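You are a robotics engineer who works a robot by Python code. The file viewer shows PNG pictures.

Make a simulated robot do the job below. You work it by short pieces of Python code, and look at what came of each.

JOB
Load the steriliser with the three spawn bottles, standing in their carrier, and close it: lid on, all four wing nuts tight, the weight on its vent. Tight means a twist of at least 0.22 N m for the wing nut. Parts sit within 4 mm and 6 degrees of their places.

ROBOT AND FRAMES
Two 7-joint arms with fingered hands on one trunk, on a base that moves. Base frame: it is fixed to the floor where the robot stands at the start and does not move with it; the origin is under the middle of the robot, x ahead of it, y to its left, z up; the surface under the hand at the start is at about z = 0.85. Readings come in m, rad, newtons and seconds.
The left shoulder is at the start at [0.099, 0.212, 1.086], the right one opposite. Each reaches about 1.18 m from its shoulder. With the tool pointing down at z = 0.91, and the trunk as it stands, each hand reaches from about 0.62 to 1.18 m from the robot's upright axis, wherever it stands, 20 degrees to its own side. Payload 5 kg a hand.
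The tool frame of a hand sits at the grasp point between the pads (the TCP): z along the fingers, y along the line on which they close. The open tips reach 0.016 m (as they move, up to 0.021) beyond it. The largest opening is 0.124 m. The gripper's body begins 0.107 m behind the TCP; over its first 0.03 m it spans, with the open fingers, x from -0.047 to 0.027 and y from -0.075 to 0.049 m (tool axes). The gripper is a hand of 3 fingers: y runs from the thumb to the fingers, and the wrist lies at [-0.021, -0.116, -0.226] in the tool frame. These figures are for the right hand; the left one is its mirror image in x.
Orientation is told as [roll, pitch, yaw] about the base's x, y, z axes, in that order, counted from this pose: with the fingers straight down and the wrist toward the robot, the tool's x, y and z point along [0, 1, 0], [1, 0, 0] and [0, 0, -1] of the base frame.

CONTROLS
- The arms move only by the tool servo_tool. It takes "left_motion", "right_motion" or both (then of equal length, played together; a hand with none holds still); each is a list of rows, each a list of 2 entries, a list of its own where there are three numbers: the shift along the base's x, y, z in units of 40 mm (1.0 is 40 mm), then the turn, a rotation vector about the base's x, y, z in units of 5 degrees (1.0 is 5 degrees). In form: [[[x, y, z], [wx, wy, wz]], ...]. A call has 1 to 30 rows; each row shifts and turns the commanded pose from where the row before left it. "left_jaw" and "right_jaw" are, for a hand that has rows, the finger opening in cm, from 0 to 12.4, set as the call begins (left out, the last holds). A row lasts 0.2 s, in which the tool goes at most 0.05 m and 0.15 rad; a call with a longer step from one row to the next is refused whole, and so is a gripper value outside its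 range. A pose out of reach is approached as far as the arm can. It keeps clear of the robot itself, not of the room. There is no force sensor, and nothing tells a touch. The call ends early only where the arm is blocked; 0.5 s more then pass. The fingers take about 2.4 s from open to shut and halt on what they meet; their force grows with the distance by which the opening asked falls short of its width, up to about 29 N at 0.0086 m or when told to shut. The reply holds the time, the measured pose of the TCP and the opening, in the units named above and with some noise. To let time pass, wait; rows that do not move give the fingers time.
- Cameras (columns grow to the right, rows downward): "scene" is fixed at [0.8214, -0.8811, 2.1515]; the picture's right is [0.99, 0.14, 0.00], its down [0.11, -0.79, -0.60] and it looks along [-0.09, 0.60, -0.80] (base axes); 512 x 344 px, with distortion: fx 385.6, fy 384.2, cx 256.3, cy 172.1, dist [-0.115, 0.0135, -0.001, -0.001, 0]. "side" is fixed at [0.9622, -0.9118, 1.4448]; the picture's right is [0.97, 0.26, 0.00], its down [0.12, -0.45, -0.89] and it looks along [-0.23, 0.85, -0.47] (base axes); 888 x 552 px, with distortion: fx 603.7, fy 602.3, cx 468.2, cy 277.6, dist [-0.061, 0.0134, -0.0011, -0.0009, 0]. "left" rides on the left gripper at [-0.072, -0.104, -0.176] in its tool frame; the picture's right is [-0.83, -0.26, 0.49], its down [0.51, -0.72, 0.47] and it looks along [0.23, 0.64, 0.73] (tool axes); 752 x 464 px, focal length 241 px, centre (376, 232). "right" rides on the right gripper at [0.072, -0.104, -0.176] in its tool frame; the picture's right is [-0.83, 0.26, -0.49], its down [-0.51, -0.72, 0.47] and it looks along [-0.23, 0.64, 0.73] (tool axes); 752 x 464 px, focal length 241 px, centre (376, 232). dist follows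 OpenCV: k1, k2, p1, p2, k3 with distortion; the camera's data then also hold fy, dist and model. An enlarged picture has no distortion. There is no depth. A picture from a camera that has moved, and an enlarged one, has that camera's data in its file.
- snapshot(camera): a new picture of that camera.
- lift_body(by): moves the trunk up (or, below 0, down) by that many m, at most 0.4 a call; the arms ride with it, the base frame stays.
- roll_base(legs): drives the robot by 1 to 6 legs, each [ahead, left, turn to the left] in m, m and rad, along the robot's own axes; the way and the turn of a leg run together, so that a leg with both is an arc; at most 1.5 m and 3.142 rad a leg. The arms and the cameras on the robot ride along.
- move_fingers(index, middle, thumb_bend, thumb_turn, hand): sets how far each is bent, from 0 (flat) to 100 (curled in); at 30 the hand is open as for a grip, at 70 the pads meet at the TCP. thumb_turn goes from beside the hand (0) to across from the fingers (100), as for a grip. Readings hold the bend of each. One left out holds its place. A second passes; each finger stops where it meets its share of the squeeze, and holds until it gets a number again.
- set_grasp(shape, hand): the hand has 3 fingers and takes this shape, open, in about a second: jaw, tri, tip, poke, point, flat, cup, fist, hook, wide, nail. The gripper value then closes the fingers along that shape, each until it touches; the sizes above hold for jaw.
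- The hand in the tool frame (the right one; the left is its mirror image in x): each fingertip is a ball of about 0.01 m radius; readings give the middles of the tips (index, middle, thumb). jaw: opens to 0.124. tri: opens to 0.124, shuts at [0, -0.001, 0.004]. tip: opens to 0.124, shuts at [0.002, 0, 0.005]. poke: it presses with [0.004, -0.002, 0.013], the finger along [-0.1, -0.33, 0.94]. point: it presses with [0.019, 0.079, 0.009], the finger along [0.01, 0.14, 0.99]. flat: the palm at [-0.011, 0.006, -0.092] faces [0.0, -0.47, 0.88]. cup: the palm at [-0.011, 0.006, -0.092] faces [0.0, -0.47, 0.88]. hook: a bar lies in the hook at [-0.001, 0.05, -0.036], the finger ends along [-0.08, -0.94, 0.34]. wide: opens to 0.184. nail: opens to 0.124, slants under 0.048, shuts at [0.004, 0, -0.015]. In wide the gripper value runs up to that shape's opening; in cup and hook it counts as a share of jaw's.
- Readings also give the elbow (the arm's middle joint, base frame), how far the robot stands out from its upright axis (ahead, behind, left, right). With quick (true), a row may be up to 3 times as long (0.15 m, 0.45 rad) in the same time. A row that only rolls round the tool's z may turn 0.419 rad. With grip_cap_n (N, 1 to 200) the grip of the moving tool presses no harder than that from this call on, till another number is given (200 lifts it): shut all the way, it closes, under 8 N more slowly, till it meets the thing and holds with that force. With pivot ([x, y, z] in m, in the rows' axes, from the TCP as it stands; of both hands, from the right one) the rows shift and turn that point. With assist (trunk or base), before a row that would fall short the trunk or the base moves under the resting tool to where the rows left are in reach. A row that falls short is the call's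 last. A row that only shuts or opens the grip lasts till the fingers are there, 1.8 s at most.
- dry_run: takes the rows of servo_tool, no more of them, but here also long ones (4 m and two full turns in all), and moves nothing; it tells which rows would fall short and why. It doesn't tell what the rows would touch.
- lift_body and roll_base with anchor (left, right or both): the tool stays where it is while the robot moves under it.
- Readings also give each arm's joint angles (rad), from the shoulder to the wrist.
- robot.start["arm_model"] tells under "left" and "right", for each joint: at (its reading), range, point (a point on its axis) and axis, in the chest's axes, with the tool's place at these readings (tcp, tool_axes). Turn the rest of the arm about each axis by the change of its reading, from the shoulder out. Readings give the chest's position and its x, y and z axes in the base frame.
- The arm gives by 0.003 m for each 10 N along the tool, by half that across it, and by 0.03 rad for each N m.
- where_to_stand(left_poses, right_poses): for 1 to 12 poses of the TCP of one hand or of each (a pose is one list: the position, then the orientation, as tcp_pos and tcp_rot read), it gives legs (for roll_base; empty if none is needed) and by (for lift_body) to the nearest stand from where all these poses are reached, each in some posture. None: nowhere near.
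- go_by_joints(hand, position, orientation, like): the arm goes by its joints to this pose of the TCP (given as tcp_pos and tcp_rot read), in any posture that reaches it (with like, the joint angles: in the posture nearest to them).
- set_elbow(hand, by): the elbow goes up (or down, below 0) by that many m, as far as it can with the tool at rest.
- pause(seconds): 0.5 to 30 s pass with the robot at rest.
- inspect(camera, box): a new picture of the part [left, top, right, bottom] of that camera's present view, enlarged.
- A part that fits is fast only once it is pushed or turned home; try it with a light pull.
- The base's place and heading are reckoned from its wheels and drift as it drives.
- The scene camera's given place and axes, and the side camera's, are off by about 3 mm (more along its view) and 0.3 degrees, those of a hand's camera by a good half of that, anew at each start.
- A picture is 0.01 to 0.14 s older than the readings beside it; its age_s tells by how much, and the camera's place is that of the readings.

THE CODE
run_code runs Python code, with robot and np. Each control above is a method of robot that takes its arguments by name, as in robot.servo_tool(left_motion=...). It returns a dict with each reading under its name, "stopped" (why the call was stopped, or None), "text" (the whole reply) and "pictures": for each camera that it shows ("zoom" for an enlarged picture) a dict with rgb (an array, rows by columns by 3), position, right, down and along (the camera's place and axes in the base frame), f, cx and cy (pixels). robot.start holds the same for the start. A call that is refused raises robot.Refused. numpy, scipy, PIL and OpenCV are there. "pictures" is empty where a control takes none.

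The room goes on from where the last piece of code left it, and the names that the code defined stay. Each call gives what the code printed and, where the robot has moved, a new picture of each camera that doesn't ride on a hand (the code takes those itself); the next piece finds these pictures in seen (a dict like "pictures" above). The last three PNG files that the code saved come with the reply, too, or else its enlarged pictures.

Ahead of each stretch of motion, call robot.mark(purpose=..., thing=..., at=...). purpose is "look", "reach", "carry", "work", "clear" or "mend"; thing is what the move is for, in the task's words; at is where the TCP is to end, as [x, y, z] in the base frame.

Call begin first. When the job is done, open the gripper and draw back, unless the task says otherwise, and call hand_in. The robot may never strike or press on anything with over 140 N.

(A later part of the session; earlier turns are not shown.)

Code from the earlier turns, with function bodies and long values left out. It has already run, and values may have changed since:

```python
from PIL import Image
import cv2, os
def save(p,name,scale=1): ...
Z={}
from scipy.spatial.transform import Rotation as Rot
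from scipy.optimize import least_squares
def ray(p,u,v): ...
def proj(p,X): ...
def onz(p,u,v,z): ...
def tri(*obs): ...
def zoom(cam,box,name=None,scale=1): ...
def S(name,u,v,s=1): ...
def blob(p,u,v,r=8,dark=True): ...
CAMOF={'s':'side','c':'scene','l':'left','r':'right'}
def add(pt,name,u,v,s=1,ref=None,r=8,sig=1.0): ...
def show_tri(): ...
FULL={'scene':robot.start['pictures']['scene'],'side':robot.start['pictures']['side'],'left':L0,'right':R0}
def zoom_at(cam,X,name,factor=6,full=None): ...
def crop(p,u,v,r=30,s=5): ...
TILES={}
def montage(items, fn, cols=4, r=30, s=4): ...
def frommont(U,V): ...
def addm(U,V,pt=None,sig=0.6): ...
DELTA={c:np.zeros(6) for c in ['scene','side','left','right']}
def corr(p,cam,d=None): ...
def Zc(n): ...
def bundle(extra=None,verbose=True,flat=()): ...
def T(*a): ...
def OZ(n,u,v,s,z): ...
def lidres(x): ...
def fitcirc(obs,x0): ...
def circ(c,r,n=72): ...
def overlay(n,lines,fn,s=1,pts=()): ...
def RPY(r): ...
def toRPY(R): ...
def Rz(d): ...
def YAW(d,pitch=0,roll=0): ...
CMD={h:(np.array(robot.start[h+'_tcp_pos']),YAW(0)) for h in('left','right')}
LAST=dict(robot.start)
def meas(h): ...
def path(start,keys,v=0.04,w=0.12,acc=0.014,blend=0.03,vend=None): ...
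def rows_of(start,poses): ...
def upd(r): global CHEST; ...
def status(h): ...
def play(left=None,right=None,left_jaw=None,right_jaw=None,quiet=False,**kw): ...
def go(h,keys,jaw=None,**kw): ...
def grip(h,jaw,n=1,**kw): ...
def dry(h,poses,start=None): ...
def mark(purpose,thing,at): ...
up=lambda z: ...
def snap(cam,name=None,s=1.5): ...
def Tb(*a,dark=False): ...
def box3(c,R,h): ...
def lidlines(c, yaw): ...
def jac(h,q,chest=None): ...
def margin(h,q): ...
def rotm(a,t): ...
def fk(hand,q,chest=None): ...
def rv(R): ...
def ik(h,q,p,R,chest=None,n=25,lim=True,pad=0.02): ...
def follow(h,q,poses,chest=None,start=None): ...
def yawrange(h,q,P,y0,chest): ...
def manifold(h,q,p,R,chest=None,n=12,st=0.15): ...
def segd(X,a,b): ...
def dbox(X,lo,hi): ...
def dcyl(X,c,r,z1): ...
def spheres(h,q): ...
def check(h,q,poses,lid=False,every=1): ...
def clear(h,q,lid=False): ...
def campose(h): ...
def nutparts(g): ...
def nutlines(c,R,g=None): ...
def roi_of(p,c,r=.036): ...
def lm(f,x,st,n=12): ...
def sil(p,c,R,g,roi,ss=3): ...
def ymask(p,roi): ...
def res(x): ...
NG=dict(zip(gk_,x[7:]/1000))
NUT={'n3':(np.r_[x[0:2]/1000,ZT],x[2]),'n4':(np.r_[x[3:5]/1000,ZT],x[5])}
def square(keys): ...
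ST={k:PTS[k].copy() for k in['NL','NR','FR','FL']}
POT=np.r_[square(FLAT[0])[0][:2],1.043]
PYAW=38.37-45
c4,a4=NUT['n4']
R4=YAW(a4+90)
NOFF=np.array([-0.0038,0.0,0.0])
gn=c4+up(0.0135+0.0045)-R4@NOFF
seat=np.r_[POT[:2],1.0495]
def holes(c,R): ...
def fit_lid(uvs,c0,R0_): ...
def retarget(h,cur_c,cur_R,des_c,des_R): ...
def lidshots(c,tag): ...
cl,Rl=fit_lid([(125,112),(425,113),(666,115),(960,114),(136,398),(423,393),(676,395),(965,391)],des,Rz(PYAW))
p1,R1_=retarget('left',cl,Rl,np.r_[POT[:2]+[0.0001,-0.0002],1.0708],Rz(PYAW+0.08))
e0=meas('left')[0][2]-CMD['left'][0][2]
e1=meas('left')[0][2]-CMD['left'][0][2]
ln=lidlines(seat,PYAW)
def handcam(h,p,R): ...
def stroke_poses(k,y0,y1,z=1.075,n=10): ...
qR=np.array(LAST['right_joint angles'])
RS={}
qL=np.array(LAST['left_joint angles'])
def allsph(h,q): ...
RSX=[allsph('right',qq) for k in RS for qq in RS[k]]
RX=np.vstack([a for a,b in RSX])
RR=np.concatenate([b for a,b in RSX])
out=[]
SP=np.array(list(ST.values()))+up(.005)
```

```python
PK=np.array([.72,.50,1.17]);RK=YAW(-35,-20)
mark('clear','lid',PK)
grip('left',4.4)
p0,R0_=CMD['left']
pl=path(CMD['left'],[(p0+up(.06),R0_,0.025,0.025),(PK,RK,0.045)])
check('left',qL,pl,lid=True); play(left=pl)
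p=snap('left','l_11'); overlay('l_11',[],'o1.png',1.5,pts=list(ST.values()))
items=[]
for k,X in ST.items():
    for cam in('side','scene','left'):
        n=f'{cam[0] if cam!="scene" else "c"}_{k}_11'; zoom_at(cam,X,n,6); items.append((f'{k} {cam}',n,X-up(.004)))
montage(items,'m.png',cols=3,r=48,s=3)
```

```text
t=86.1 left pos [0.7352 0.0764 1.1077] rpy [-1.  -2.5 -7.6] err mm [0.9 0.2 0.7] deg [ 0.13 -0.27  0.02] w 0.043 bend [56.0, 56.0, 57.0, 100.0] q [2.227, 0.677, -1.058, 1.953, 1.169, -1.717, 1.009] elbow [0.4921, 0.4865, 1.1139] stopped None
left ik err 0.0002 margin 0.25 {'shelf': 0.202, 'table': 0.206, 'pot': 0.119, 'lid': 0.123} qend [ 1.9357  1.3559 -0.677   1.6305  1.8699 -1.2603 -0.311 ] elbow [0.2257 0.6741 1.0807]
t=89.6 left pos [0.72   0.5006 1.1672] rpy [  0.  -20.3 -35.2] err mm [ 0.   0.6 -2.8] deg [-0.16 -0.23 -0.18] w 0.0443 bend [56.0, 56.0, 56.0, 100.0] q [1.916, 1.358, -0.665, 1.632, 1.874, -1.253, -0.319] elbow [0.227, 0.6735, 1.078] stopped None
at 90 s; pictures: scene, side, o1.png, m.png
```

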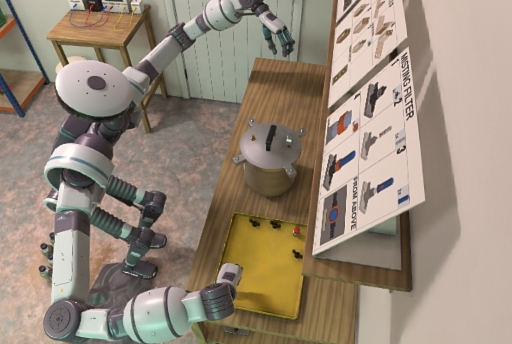

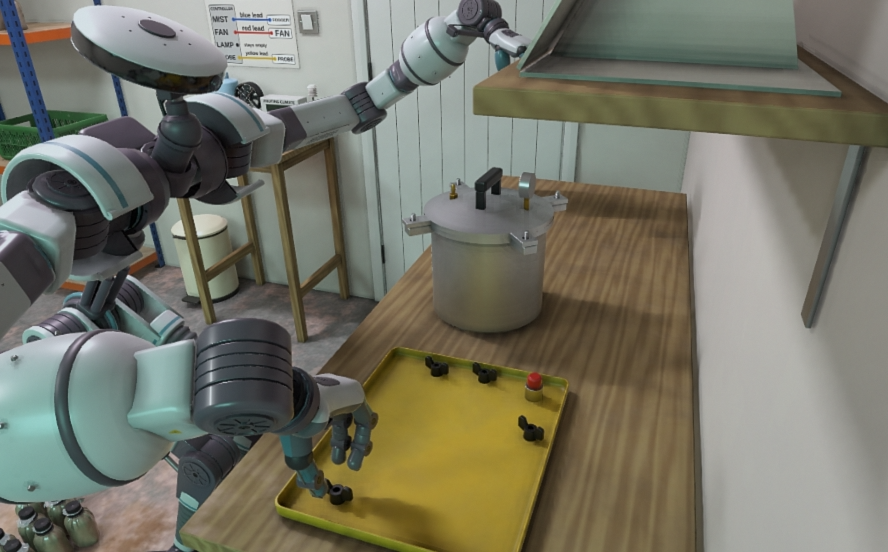

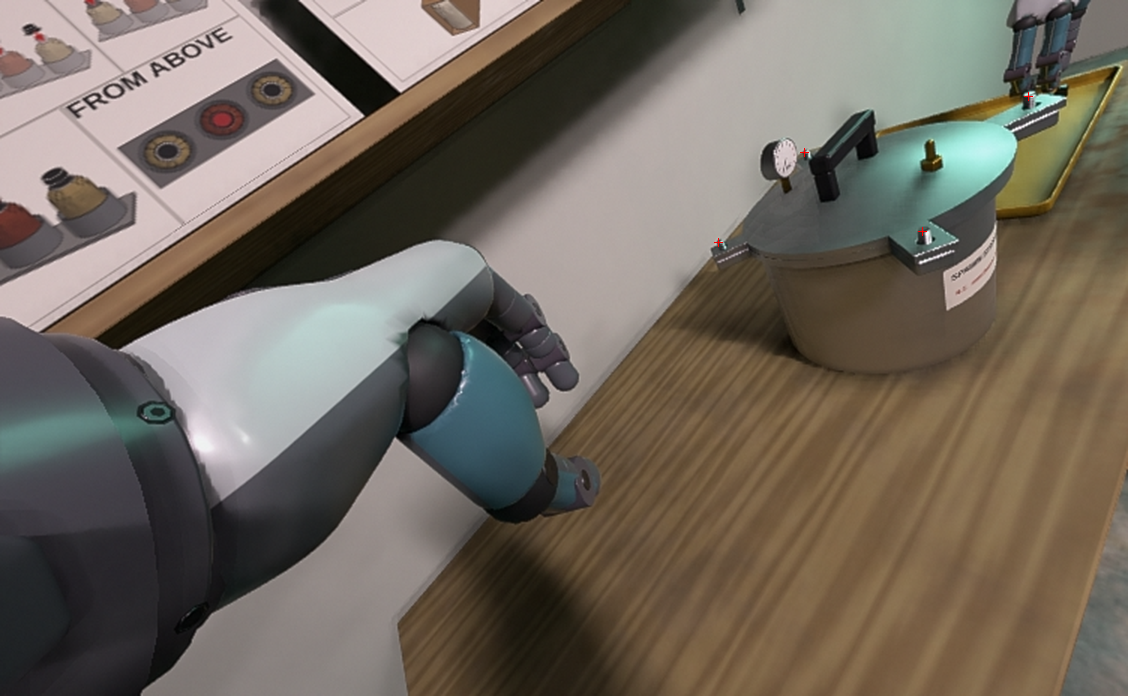

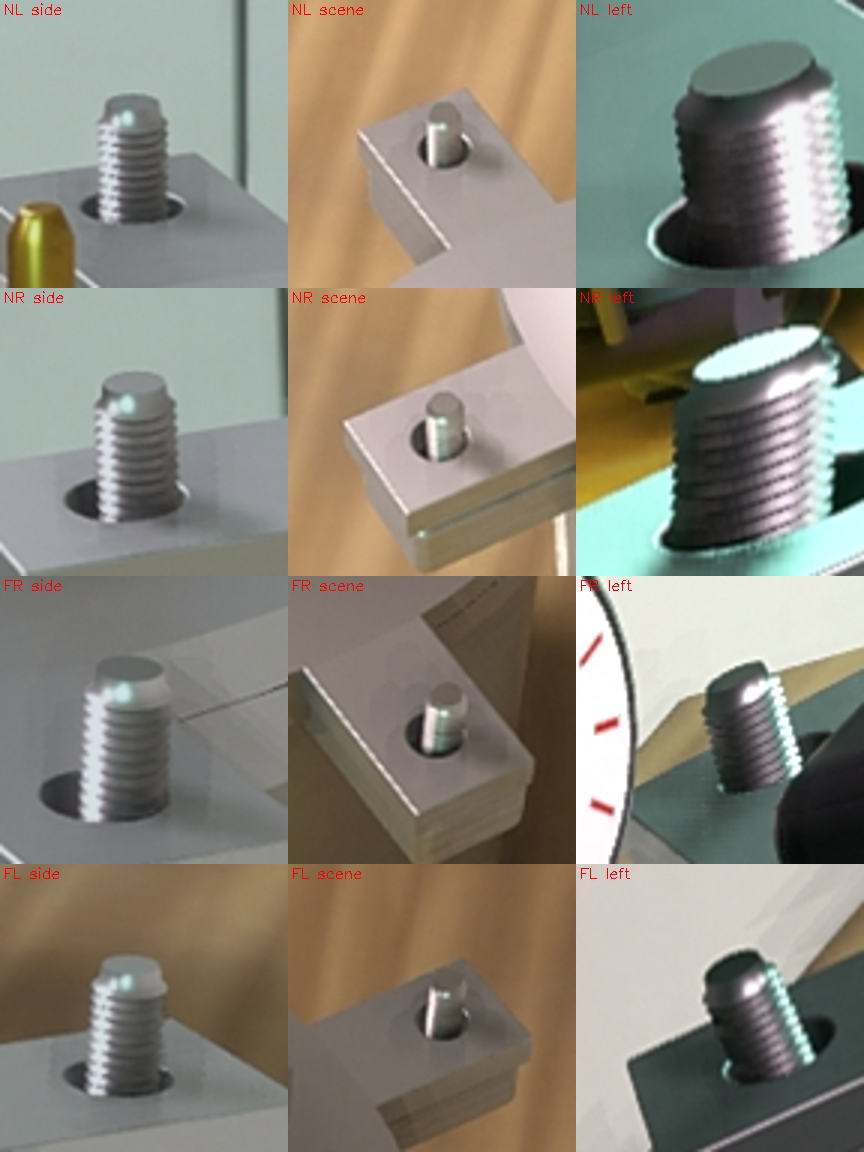

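```python
uv={'NL':[(132,106),(445,114),(752,68)],'NR':[(134,383),(446,403),(757,354)],'FR':[(130,670),(447,694),(737,678)],'FL':[(131,967),(448,985),(733,969)]}
LOBS=[]
for k,l in uv.items():
    ob=[frommont(*a) for a in l]; X,e=tri(*[(Zc(n),u,v) for _,n,u,v in ob[:2]]); print(k,(X-ST[k])*1000,e*1000); LOBS.append((k,)+ob[2][1:])
def reg_left():
    def res(d):
        r=[]
        for k,n,u,v in LOBS:
            o,dd=ray(corr(Z[n],'left',DELTA['left']+d),u,v); e=ST[k]-o; r+=list((e-dd*(e@dd))/0.00015)
        return np.r_[r,d[:3]/0.002,d[3:]/0.008]
    s=least_squares(res,np.zeros(6),x_scale=1e-3); print(s.x[:3]*1000,np.degrees(s.x[3:]),np.abs(s.fun[:-6]).max()*0.15); return DELTA['left']+s.x
CAMOF['p']='park'; DELTA_P=reg_left()
def Zc(n): return corr(Z[n],'left',DELTA_P) if n[0]=='p' else corr(Z[n],CAMOF[n[0]])
hz=[frommont(*a) for a in[(133,208),(444,149),(127,499),(440,440),(104,796),(436,735),(119,1078),(442,1019)]]
for i in range(4): print(tri(*[(Zc(n),u,v) for _,n,u,v in hz[2*i:2*i+2]]))
zoom('side',[300,450,390,530],'s_n4'); overlay('s_n4',nutlines(c4,Rz(a4)),'o1.png',1)
p=snap('right','r_12'); zoom_at('right',c4+up(.015),'r_n4',4); overlay('r_n4',nutlines(c4,Rz(a4)),'o2.png',1)
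```

```text
NL [ 0.0051 -0.382  -0.2679] [0.1613 0.1613]
NR [0.1707 0.1349 0.0588] [0.2271 0.2271]
FR [-0.0945  0.6211 -0.4595] [0.0266 0.0266]
FL [ 0.0975 -1.7451  0.3043] [0.0744 0.0744]
[-1.0328  2.7129 -0.6815] [ 0.0946 -0.1311 -0.0187] 0.10480985989927417
(array([0.6485, 0.1895, 1.0509]), array([0.0001, 0.0001]))
(array([ 0.6243, -0.0115,  1.0515]), array([0., 0.]))
(array([ 0.8242, -0.0355,  1.0513]), array([0.0002, 0.0002]))
(array([0.8486, 0.1654, 1.0508]), array([0.0001, 0.0001]))
at 90 s; pictures: s_n4.png, o1.png, o2.png
```

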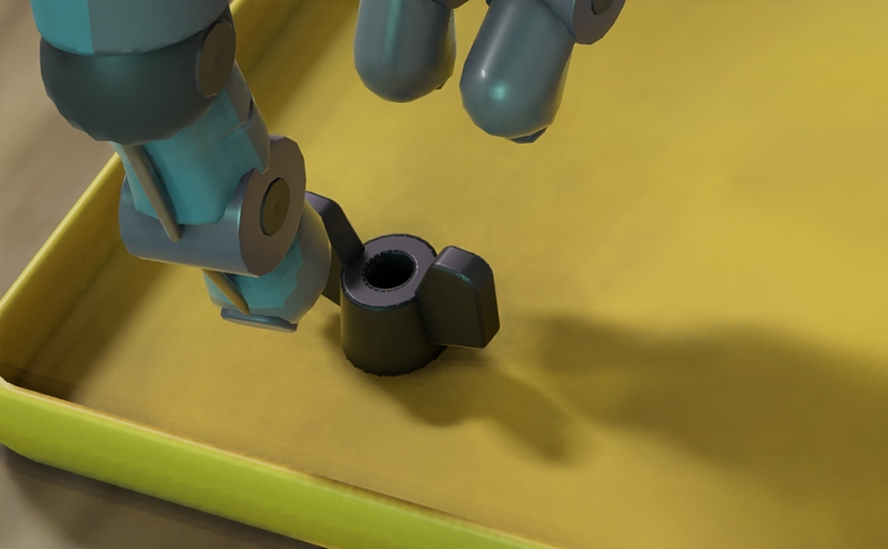

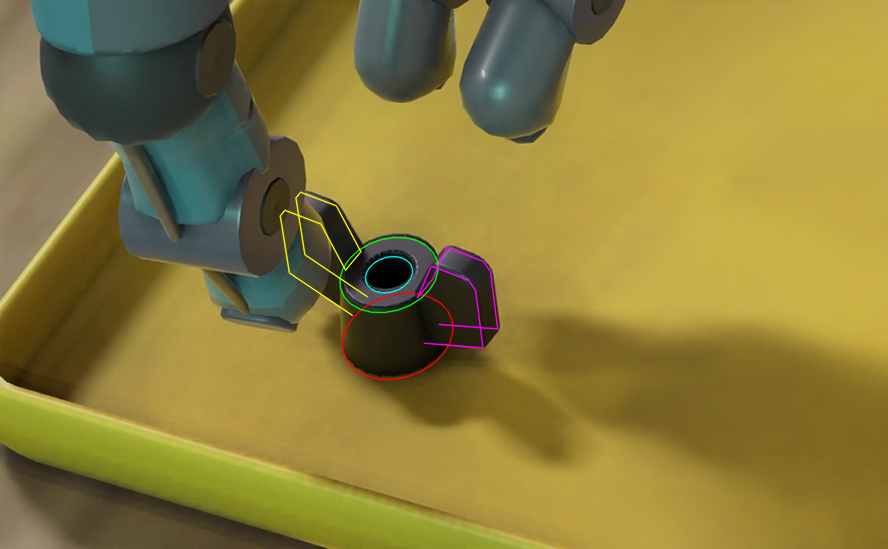

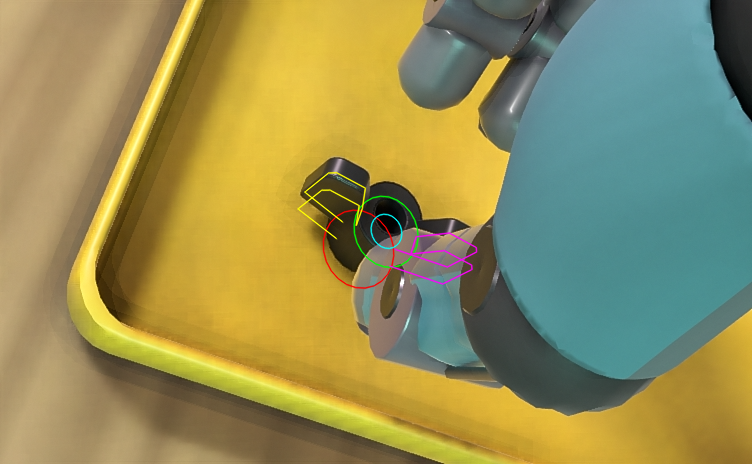

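```python
def tiplines(n,h='right',r=.0095):
    p,R=meas(h); c=Zc(n); out=[]
    for t in LAST[h+'_fingertips']:
        X=p+R@np.array(t); d=X-c['position']; d/=np.linalg.norm(d); a=np.cross(d,[0,0,1]);a/=np.linalg.norm(a);b=np.cross(d,a)
        th=np.linspace(0,2*np.pi,37); out.append(X+r*(np.outer(np.cos(th),a)+np.outer(np.sin(th),b)))
    return out
print(LAST['right_fingertips']); status('right')
overlay('s_n4',tiplines('s_n4'),'o1.png',1); overlay('r_n4',tiplines('r_n4'),'o2.png',1)
zoom('scene',[205,260,260,305],'c_n4'); overlay('c_n4',tiplines('c_n4')+nutlines(c4,Rz(a4)),'o3.png',2)
print(Z['r_n4']['f'],meas('right')[1].T@(Z['r_n4']['position']-meas('right')[0]))
```

```text
[[0.0078, 0.0258, 0.0051], [-0.0149, 0.0258, 0.0046], [-0.0002, -0.0268, 0.0046]]
t=89.6 right pos [ 0.6659 -0.4435  0.9037] rpy [ 0.1 -0.1 80.9] err mm [ 0.7 -0.8 -0.1] deg [0.13 0.1  0.01] w 0.0308 bend [59.0, 59.0, 60.0, 100.0] q [1.74, 1.299, -0.92, 1.676, 2.039, -1.468, -1.054] elbow [0.2471, -0.6647, 1.0372] stopped None
964.9 [ 0.0732 -0.1039 -0.1766]
at 90 s; pictures: o2.png, c_n4.png, o3.png
```

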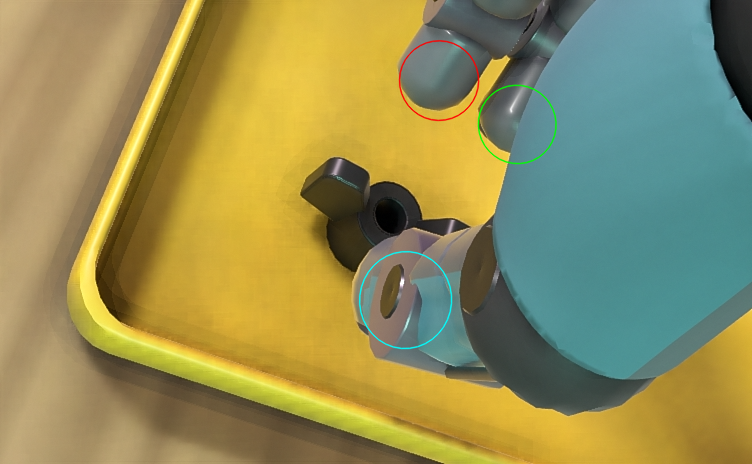

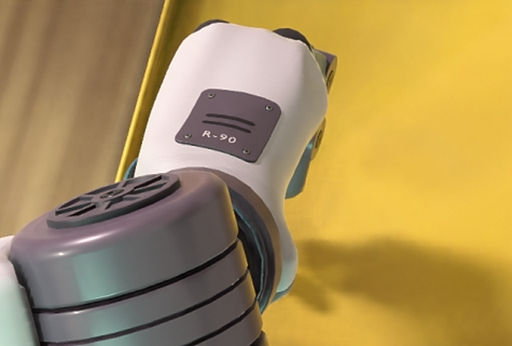

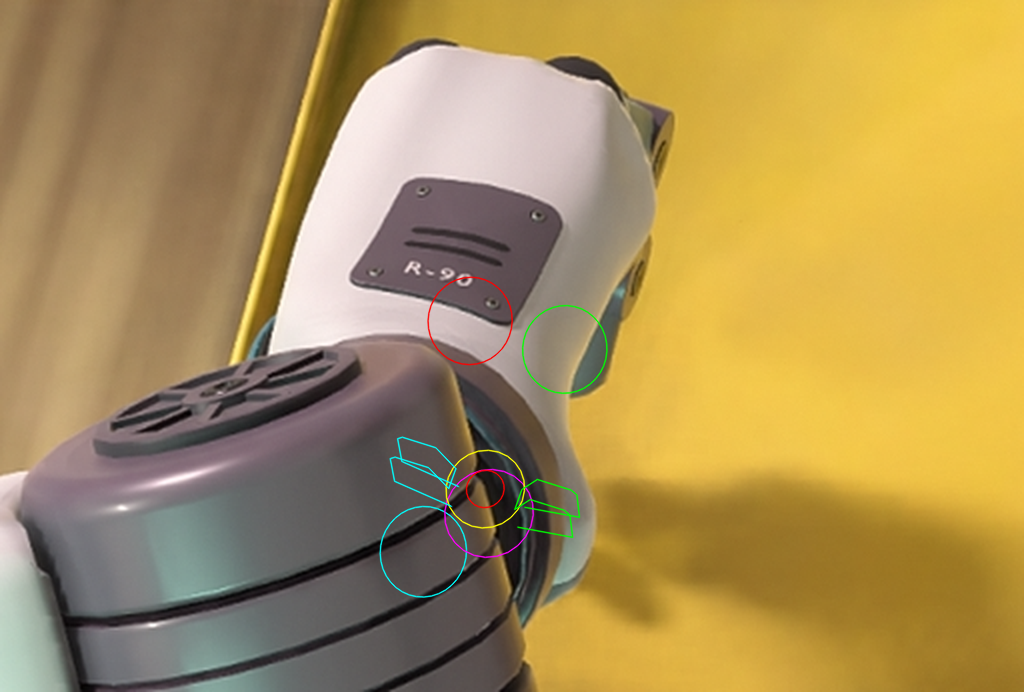

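View /workdir/runs/start0/o1.png

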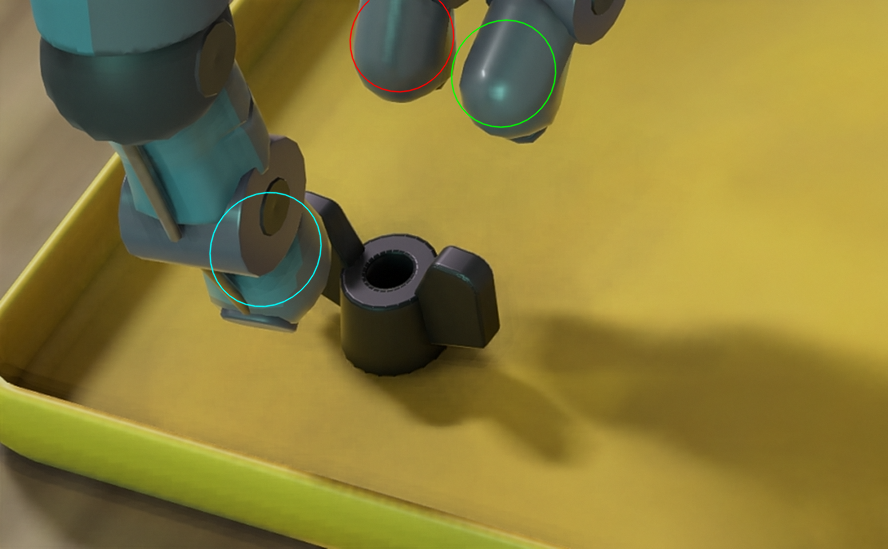

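```python
gn2=gn+[-0.0005,0.0025,0.0008]
mark('reach','wing nut',gn2)
go('right',[(gn2+up(.018),R4,0.012,0.005),(gn2,R4,0.008)])
zoom('side',[300,450,390,530],'s_n4'); overlay('s_n4',tiplines('s_n4',r=.0087)+nutlines(c4,Rz(a4)),None,1)
snap('right'); zoom_at('right',c4+up(.015),'r_n4',4)
overlay('s_n4',tiplines('s_n4',r=.0087),'o1.png',1); overlay('r_n4',tiplines('r_n4',r=.0087)+nutlines(c4,Rz(a4)),'o2.png',1)
```

```text
t=90.9 right pos [ 0.6654 -0.4398  0.8702] rpy [ 0.2 -0.1 80.9] err mm [0.7 0.4 0.6] deg [0.15 0.21 0.01] w 0.0308 bend [60.0, 59.0, 60.0, 100.0] q [1.686, 1.302, -0.927, 1.684, 2.026, -1.417, -1.082] elbow [0.2459, -0.6648, 1.0287] stopped None
at 91 s; pictures: scene, side, s_n4.png, o1.png, o2.png
```

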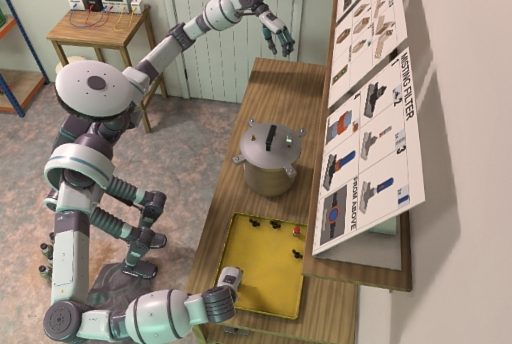

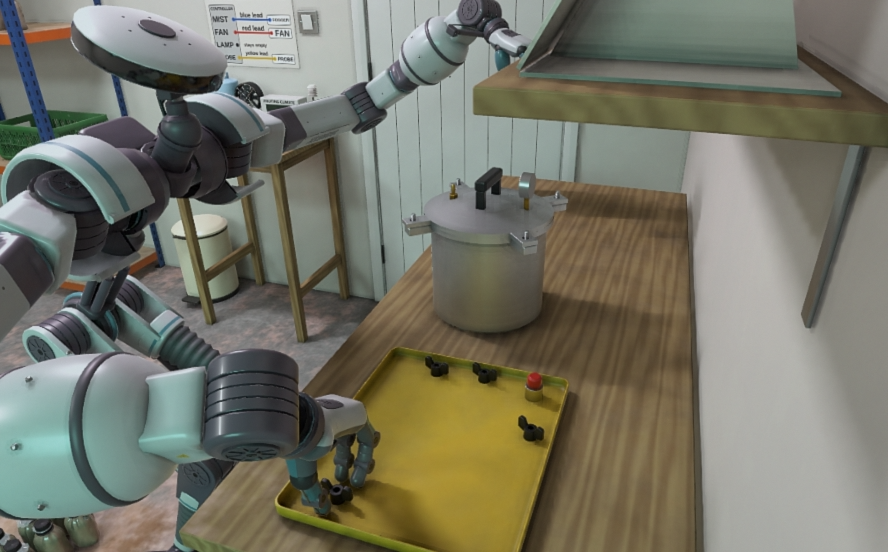

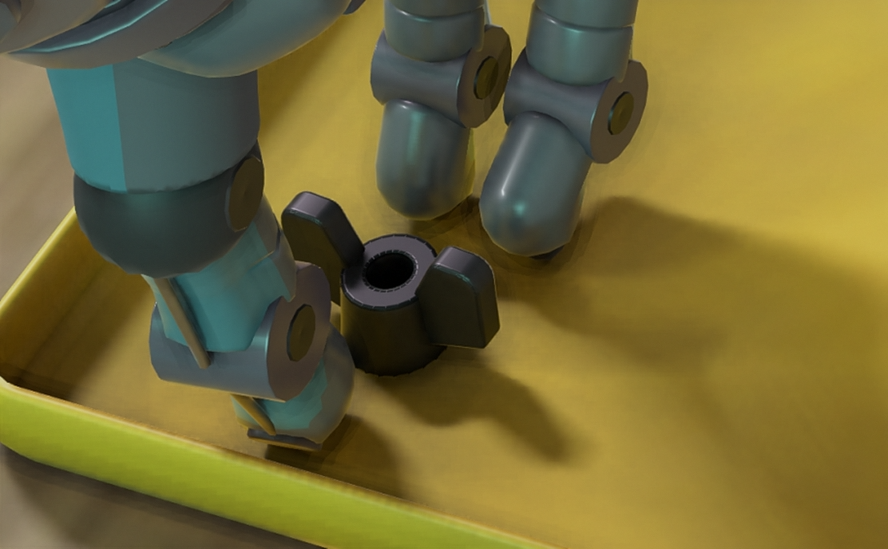

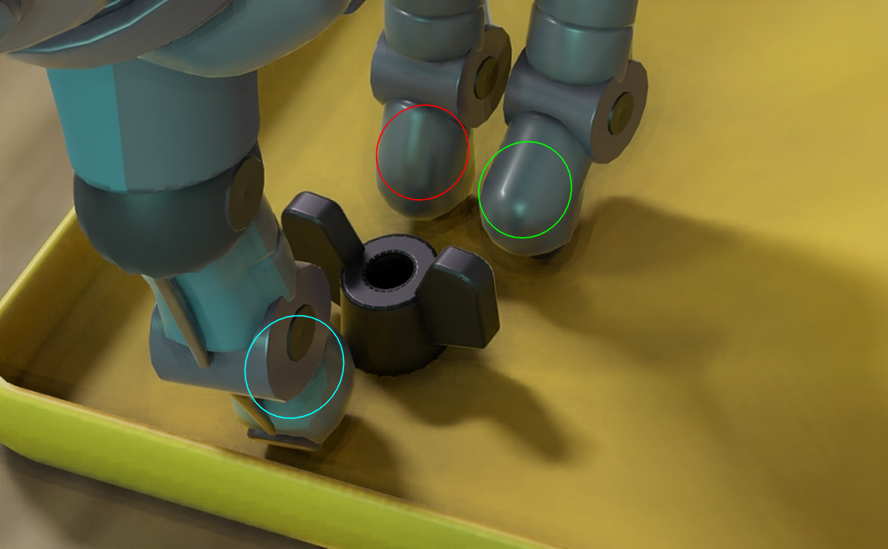

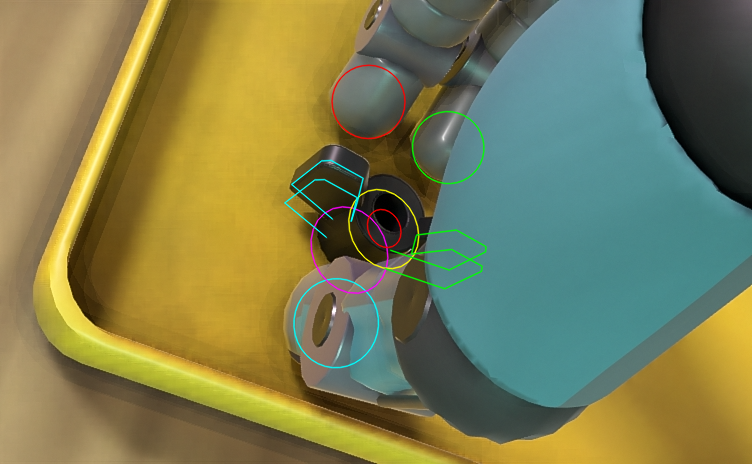

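```python
WT=T(('s_w',441,131,1),('c_n123',762,219,2));print('weight top',WT); WT=WT[0]
feat={'n1':T(('s_n12',215,241,1),('c_n123',217,133,2))[0],'n2':T(('s_n12',686,305,1),('c_n123',481,157,2))[0],'n4':None,'WT':WT}
save(Z['s_n3'],'o2.png')
p=snap('right','r_13'); overlay('r_13',[],'o1.png',1.5,pts=[NUT[k][0]+up(.016) for k in NUT]+[WT]+list(ST.values()))
items=[]
for k,X in [(k,NUT[k][0]+up(.016)) for k in NUT]+[('WT',WT)]:
    n=f'r_{k}_13'; zoom_at('right',X,n,6); items.append((k,n,X))
montage(items,'m.png',cols=3,r=60,s=3)
```

```text
weight top (array([ 0.8714, -0.1794,  0.8909]), array([0.0302, 0.0302]))
at 91 s; pictures: o2.png, o1.png, m.png
```

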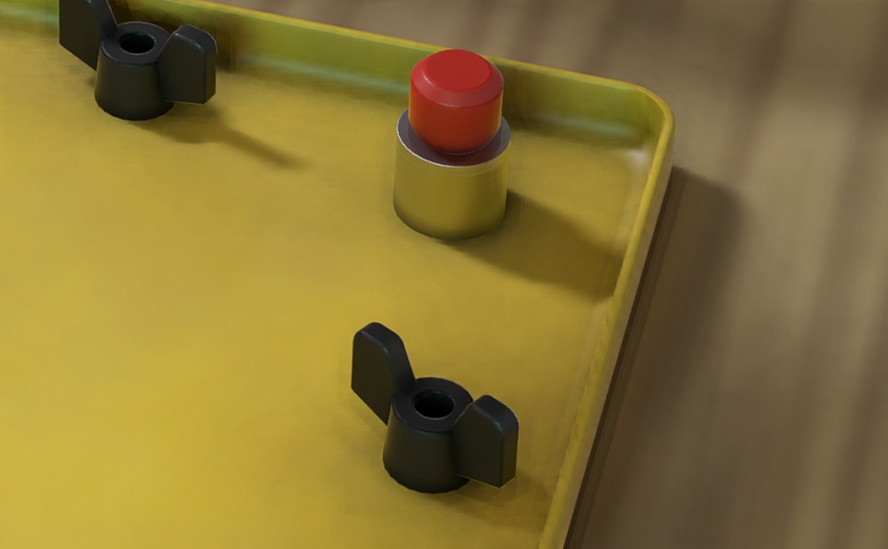

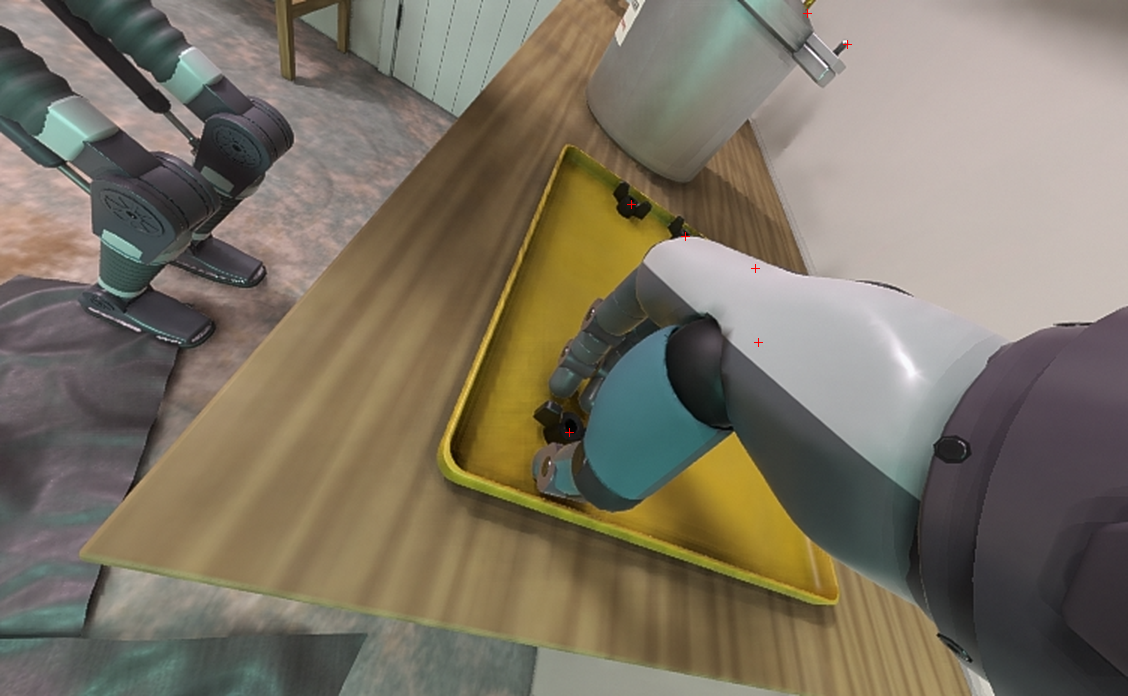

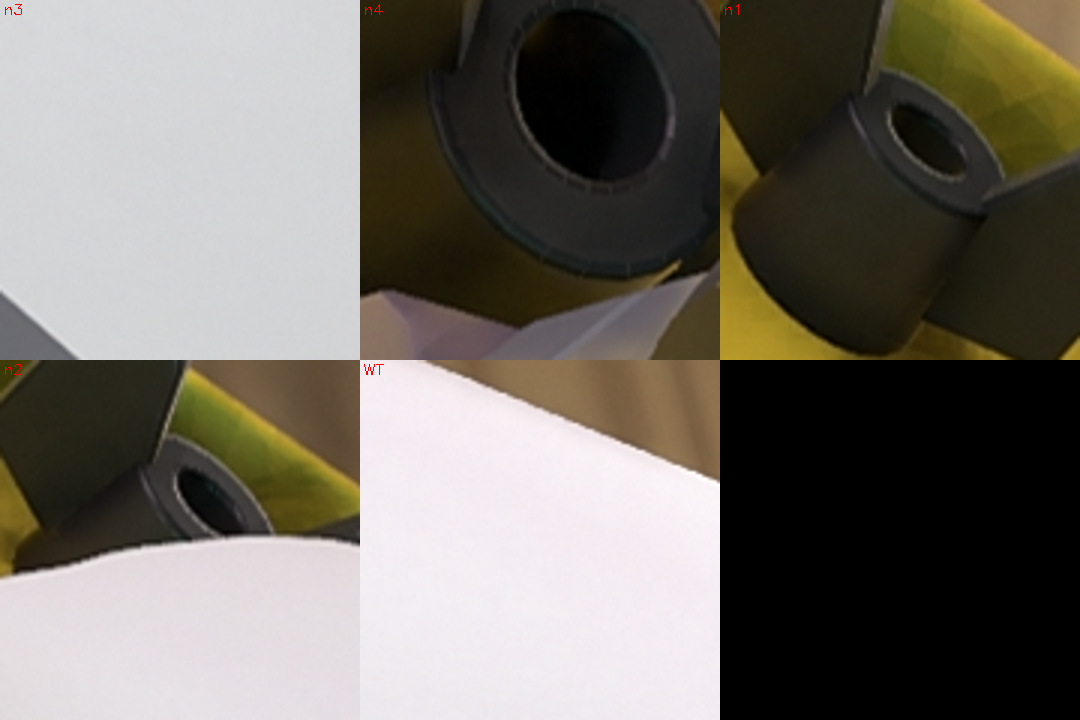

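```python
PO=[(feat['n1'],)+frommont(927,138)[1:],(feat['n2'],)+frommont(211,503)[1:],(np.r_[.6691,-.4427,.8670],)+frommont(592,94)[1:]]
print(T(('s_r4',399,144,1),('c_n123',0,0,2))[0] if 0 else OZ('s_r4',399,144,1,.8670),feat)
zoom_at('right',ST['FR'],'r_FR_13',6); montage([('FR','r_FR_13',ST['FR'])],'m.png',cols=1,r=80,s=4)
```

```text
[ 0.6688 -0.4426  0.867 ] {'n1': array([ 0.7099, -0.1611,  0.8674]), 'n2': array([ 0.7884, -0.1577,  0.8671]), 'n4': None, 'WT': array([ 0.8714, -0.1794,  0.8909])}
at 91 s; pictures: m.png
```

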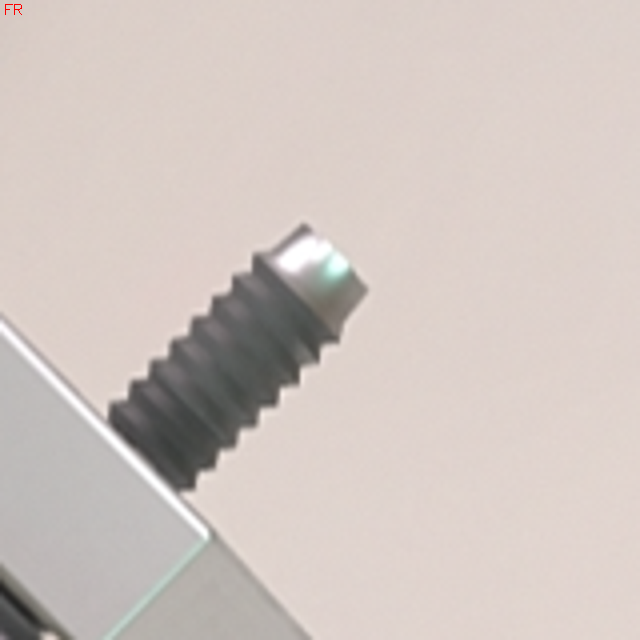

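```python
PO[2]=(np.r_[.6688,-.4426,.8670],)+PO[2][1:]
PO.append((ST['FR'],)+frommont(336,256)[1:])
def handoff(PO,pc,sp=0.003,sr=0.01):
    def res(x):
        D=Rot.from_rotvec(x[3:]).as_matrix(); r=[]
        for X,n,u,v in PO:
            o,d=ray(Zc(n),u,v); o=pc+x[:3]+D@(o-pc); d=D@d; e=X-o; r+=list((e-d*(e@d))/0.0003)
        return np.r_[r,x[:3]/sp,x[3:]/sr]
    s=least_squares(res,np.zeros(6),x_scale=1e-3); C=np.linalg.inv(s.jac.T@s.jac)
    print('true-minus-read mm',s.x[:3]*1000,'deg',np.degrees(s.x[3:]),'sd',np.sqrt(np.diag(C))[:3]*1000,'res',np.abs(s.fun[:-6]).max()*.3); return s.x
x=handoff(PO,meas('right')[0])
```

```text
true-minus-read mm [ 0.3995 -1.7722 -3.2924] deg [0.2805 0.1049 0.0284] sd [0.8931 0.9199 1.6487] res 0.2859966915744472
at 91 s; pictures: none, as the robot has not moved
```

```python
gn3=gn2+[0,0.0003,0.0015]
play(right=[(gn3,R4)]*2,right_jaw=2.4,grip_cap_n=12,quiet=True)
grip('right',0,grip_cap_n=12); print(LAST['right_fingertips'])
zoom('side',[300,450,390,530],'s_n4'); snap('right'); zoom_at('right',c4+up(.015),'r_n4',4)
overlay('s_n4',nutlines(c4+[0,.0005,0],Rz(a4)),'o1.png',1); overlay('r_n4',[],'o2.png',1)
```

```text
t=93.1 right pos [ 0.6653 -0.4397  0.8703] rpy [ 0.2 -0.1 80.9] err mm [ 0.6  0.2 -0.8] deg [0.15 0.21 0.01] w 0.0082 bend [69.0, 66.0, 67.0, 100.0] q [1.686, 1.304, -0.927, 1.684, 2.026, -1.417, -1.08] elbow [0.2447, -0.6647, 1.0292] stopped None
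[[0.0077, 0.0111, 0.0051], [-0.0166, 0.0162, 0.0047], [-0.0002, -0.0136, 0.0036]]
at 93 s; pictures: scene, side, s_n4.png, o1.png, o2.png
```

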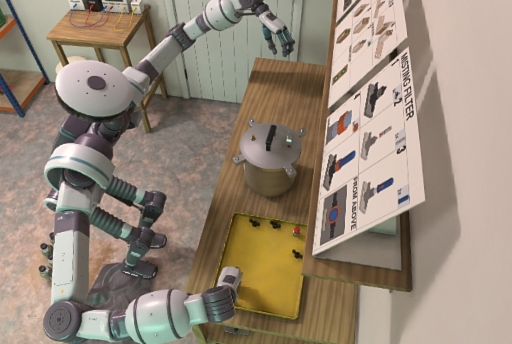

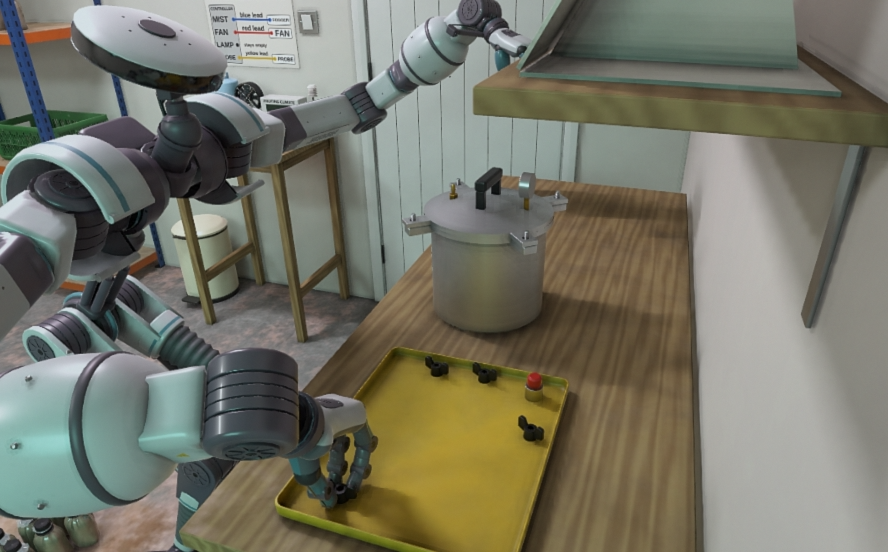

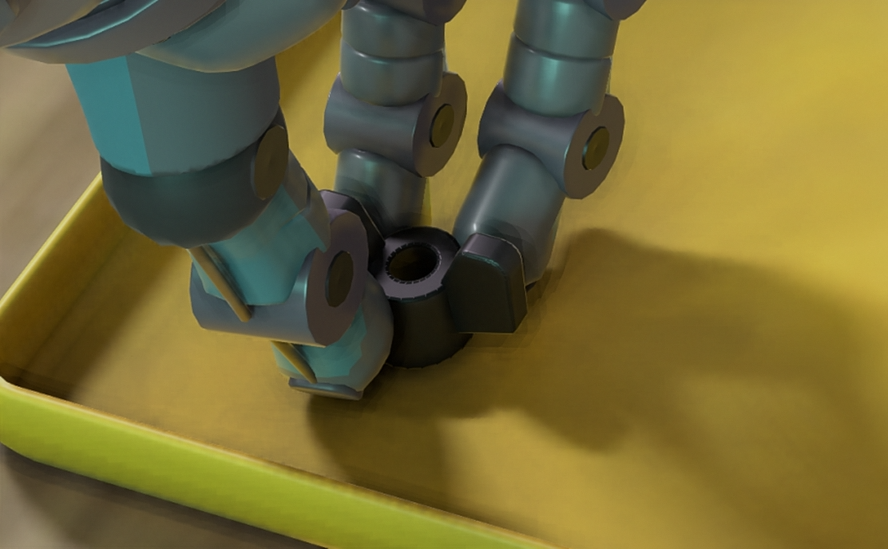

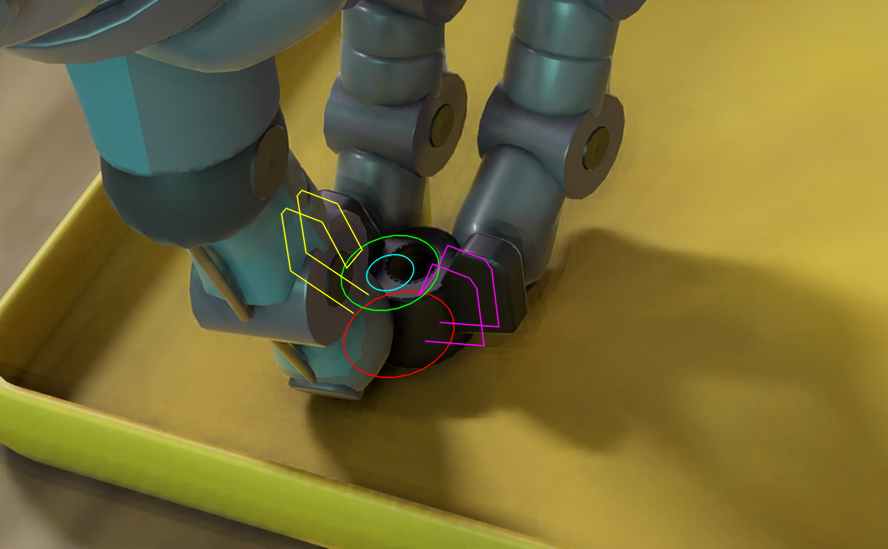

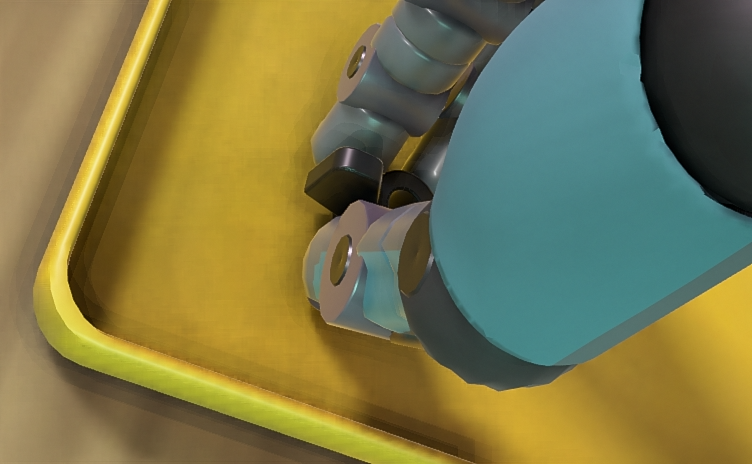

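```python
NH=np.array([-0.0062,0.002,0.0168])   # nut foot centre in the tool frame (first guess)
Y0=72; R_=YAW(Y0); hov=ST['NR']+up(0.009)-R_@NH+up(0.002)
mark('carry','wing nut',ST['NR']-R_@NH)
p0=CMD['right'][0]
pr=path(CMD['right'],[(p0+up(.05),R4,0.02,0.025),(np.array([.635,-.16,1.115]),R_,0.045,0.06),(hov+up(.022),R_,0.035,0.015),(hov,R_,0.01)],acc=0.011)
qR=np.array(LAST['right_joint angles']); check('right',qR,pr,lid=True)
play(right=pr+[pr[-1]]); print(LAST['right_fingertips'])
def views(X,tag,lines=None,cams=('side','park','scene','right'),f={'side':9,'park':9,'scene':8,'right':5},fn='m.png',half=0.04):
    tiles=[];TILES.clear()
    for i,cam in enumerate(cams):
        rc='left' if cam=='park' else cam
        if rc in('left','right'): snap(rc)
        n={'side':'s','park':'p','scene':'c','right':'r'}[cam]+'_'+tag
        full=FULL[rc]; dist=np.linalg.norm(X-full['position']); fac=float(np.clip(dist*230/half/full['f']*(X-full['position'])@full['along']/dist,2,12))
        fac=min(fac,6.5)
        q=zoom_at(rc,X,n,fac); qc=Zc(n); u,v=proj(qc,X)[0]; r=int(half*q['f']/((X-q['position'])@q['along'])); s=260/r
        x0,y0=int(round(u))-r,int(round(v))-r
        im=np.array(Image.fromarray(np.asarray(q['rgb']).astype(np.uint8)).crop((x0,y0,x0+2*r,y0+2*r)).resize((520,520),Image.BICUBIC))
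        im=(255*(im/255.)**0.75).astype(np.uint8)
        tiles.append(im); TILES[i]=(cam,n,(x0,y0,s),(i%2)*520,(i//2)*520,520)
    while len(tiles)%2: tiles.append(np.zeros_like(tiles[0]))
    global MONT; MONT=np.vstack([np.hstack(tiles[i:i+2]) for i in range(0,len(tiles),2)])
    draw(lines or [],fn)
def draw(lines,fn='m.png'):
    im=MONT.copy(); cols=[(255,0,0),(0,255,0),(0,255,255),(255,0,255),(255,255,0)]
    for i,(cam,n,(x0,y0,s),ox,oy,w) in TILES.items():
        t=np.ascontiguousarray(im[oy:oy+w,ox:ox+w])
        for j,l in enumerate(lines):
            uv=((proj(Zc(n),l)-[x0,y0]+.5)*s-.5)*16; cv2.polylines(t,[uv.astype(np.int32)],False,cols[j%5],1,cv2.LINE_AA,4)
        cv2.putText(t,cam,(4,16),0,.55,(255,0,0),1); im[oy:oy+w,ox:ox+w]=t
    Image.fromarray(im).save(fn)
views(ST['NR']+up(.012),'14')
```

```text
right ik err 0.0001 margin 0.496 {'shelf': 0.199, 'table': 0.164, 'pot': 0.143, 'lid': 0.148} qend [ 2.1761  0.6946 -1.0072  1.9959  1.7388 -1.4309  0.0864] elbow [ 0.4872 -0.4949  1.0968]
t=97.4 right pos [ 0.6208 -0.0108  1.091 ] rpy [-0.1  0.  72.2] err mm [ 1.7  0.9 -0.4] deg [-0.02 -0.05  0.25] w 0.0079 bend [70.0, 66.0, 68.0, 100.0] q [2.169, 0.693, -1.007, 1.991, 1.738, -1.431, 0.077] elbow [0.4851, -0.4936, 1.0994] stopped None
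[[0.0077, 0.0111, 0.0051], [-0.015, 0.0155, 0.0052], [-0.0002, -0.0136, 0.0036]]
at 97 s; pictures: scene, side, m.png
```

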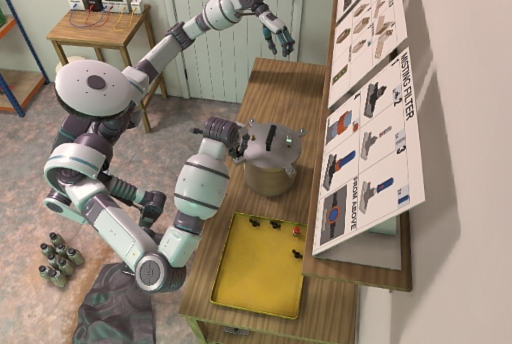

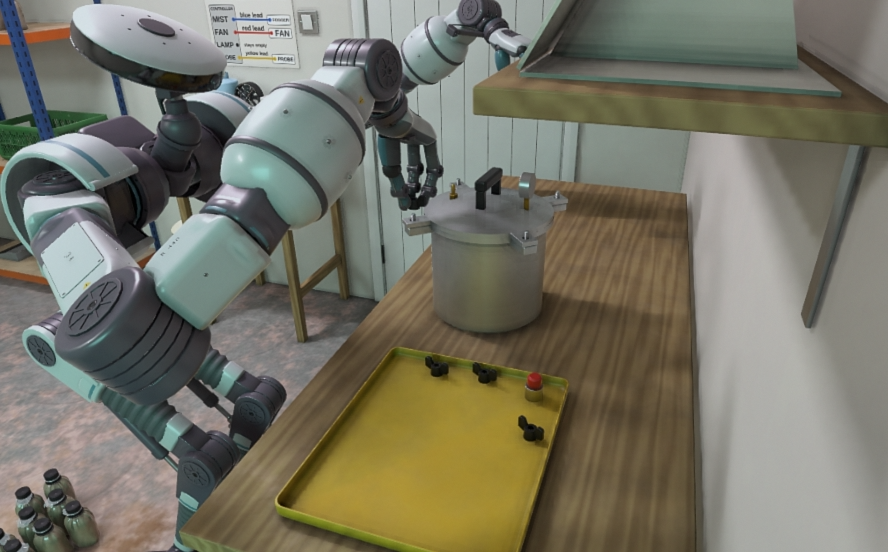

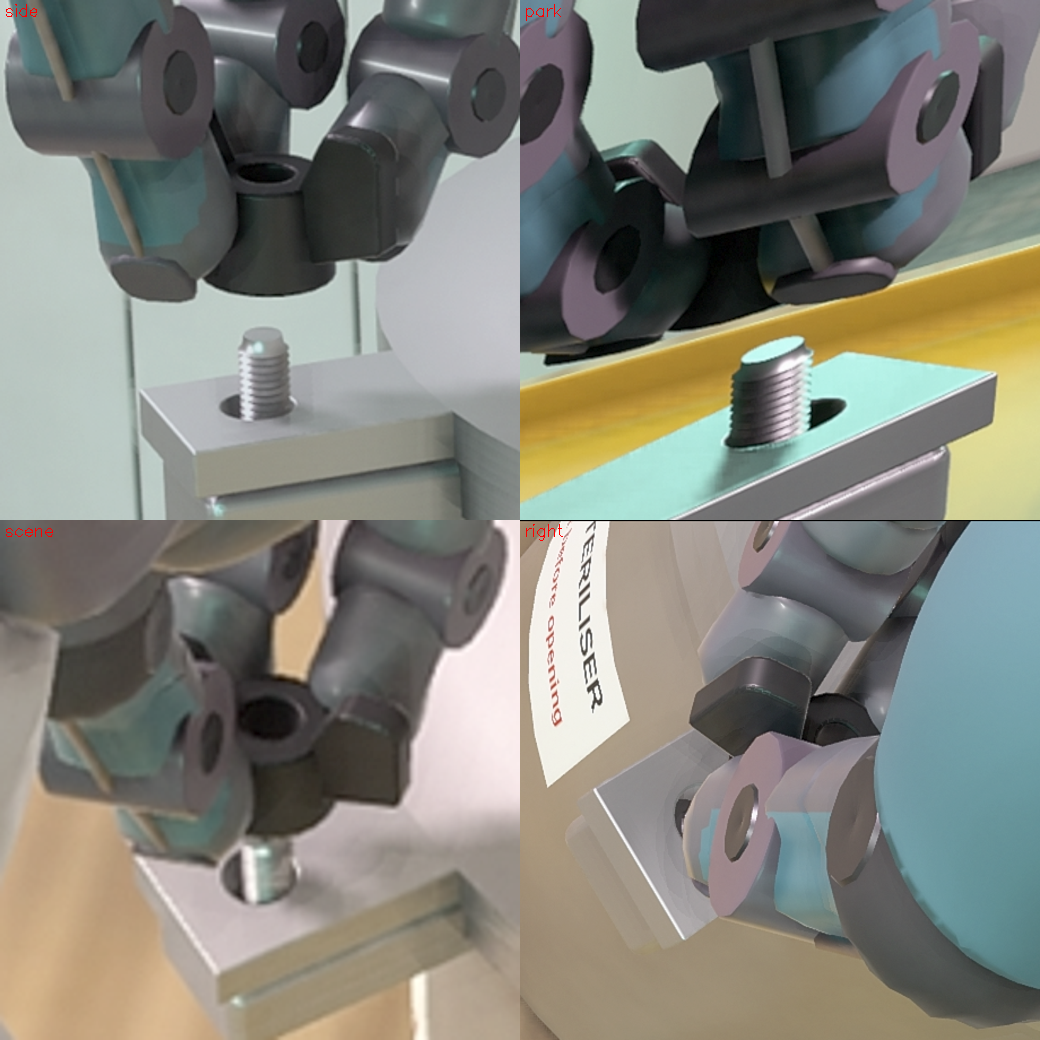

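```python
def fit_nut(pts,c0,yaw0,tilt_sd=3,fix_xy=None,verbose=True):
    """pts: (model point | 'foot' | 'top', U, V) in montage pixels"""
    ob=[(m,)+frommont(U,V)[1:] for m,U,V in pts]
    cams={n:Zc(n) for _,n,_,_ in ob}
    CF={'foot':circ([0,0,0],NG['rb'],180),'top':circ([0,0,NG['h']],NG['rt'],180)}
    def pose(x): return c0+x[:3]/1000,Rot.from_rotvec(np.radians([x[3],x[4],0])).as_matrix()@Rz(yaw0+x[5])
    def res(x):
        c,R=pose(x); r=[]
        for m,n,u,v in ob:
            o,d=ray(cams[n],u,v)
            if isinstance(m,str):
                e=c+CF[m]@R.T-o; e=e-np.outer(e@d,d); a,b=e[:-1],e[1:]; t=np.clip(-(a*(b-a)).sum(1)/((b-a)**2).sum(1),0,1); r.append(np.linalg.norm(a+(b-a)*t[:,None],axis=1).min()*1000)
            else:
                e=c+R@(np.array(m)/1000)-o; r+=list((e-d*(e@d))*1000)
        r=list(np.array(r)/0.25)+[x[3]/tilt_sd,x[4]/tilt_sd]+list(x[:3]/10)+[x[5]/60]
        if fix_xy is not None: r+=list((c[:2]-fix_xy[:2])*1000/0.15)
        return np.array(r)
    s=least_squares(res,np.zeros(6)); c,R=pose(s.x)
    if verbose: print('foot',c,'tilt',s.x[3:5].round(1),'yaw',round(yaw0+s.x[5],1),'maxres mm',round(np.abs(s.fun[:-6 if fix_xy is None else -8]).max()*.25,2))
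    return c,R,yaw0+s.x[5]
HOLE=(0,0,16)
cn,Rn,yn=fit_nut([(HOLE,268,173),(HOLE,272,718),((21.6,-2.4,9.2),379,259),((21.6,-2.4,9.2),399,805),('foot',268,295),('foot',335,272),('foot',282,836),('foot',690,331),((-21.6,2.4,9.2),997,163)],ST['NR']+up(.01),-10)
print((cn-ST['NR'])*1000); draw(nutlines(cn,Rn)+[circ(ST['NR'],.003)])
```

```text
foot [ 0.6261 -0.0102  1.073 ] tilt [0.1 3.9] yaw -12.7 maxres mm 0.89
[0.474  1.4716 9.4281]
at 97 s; pictures: m.png
```

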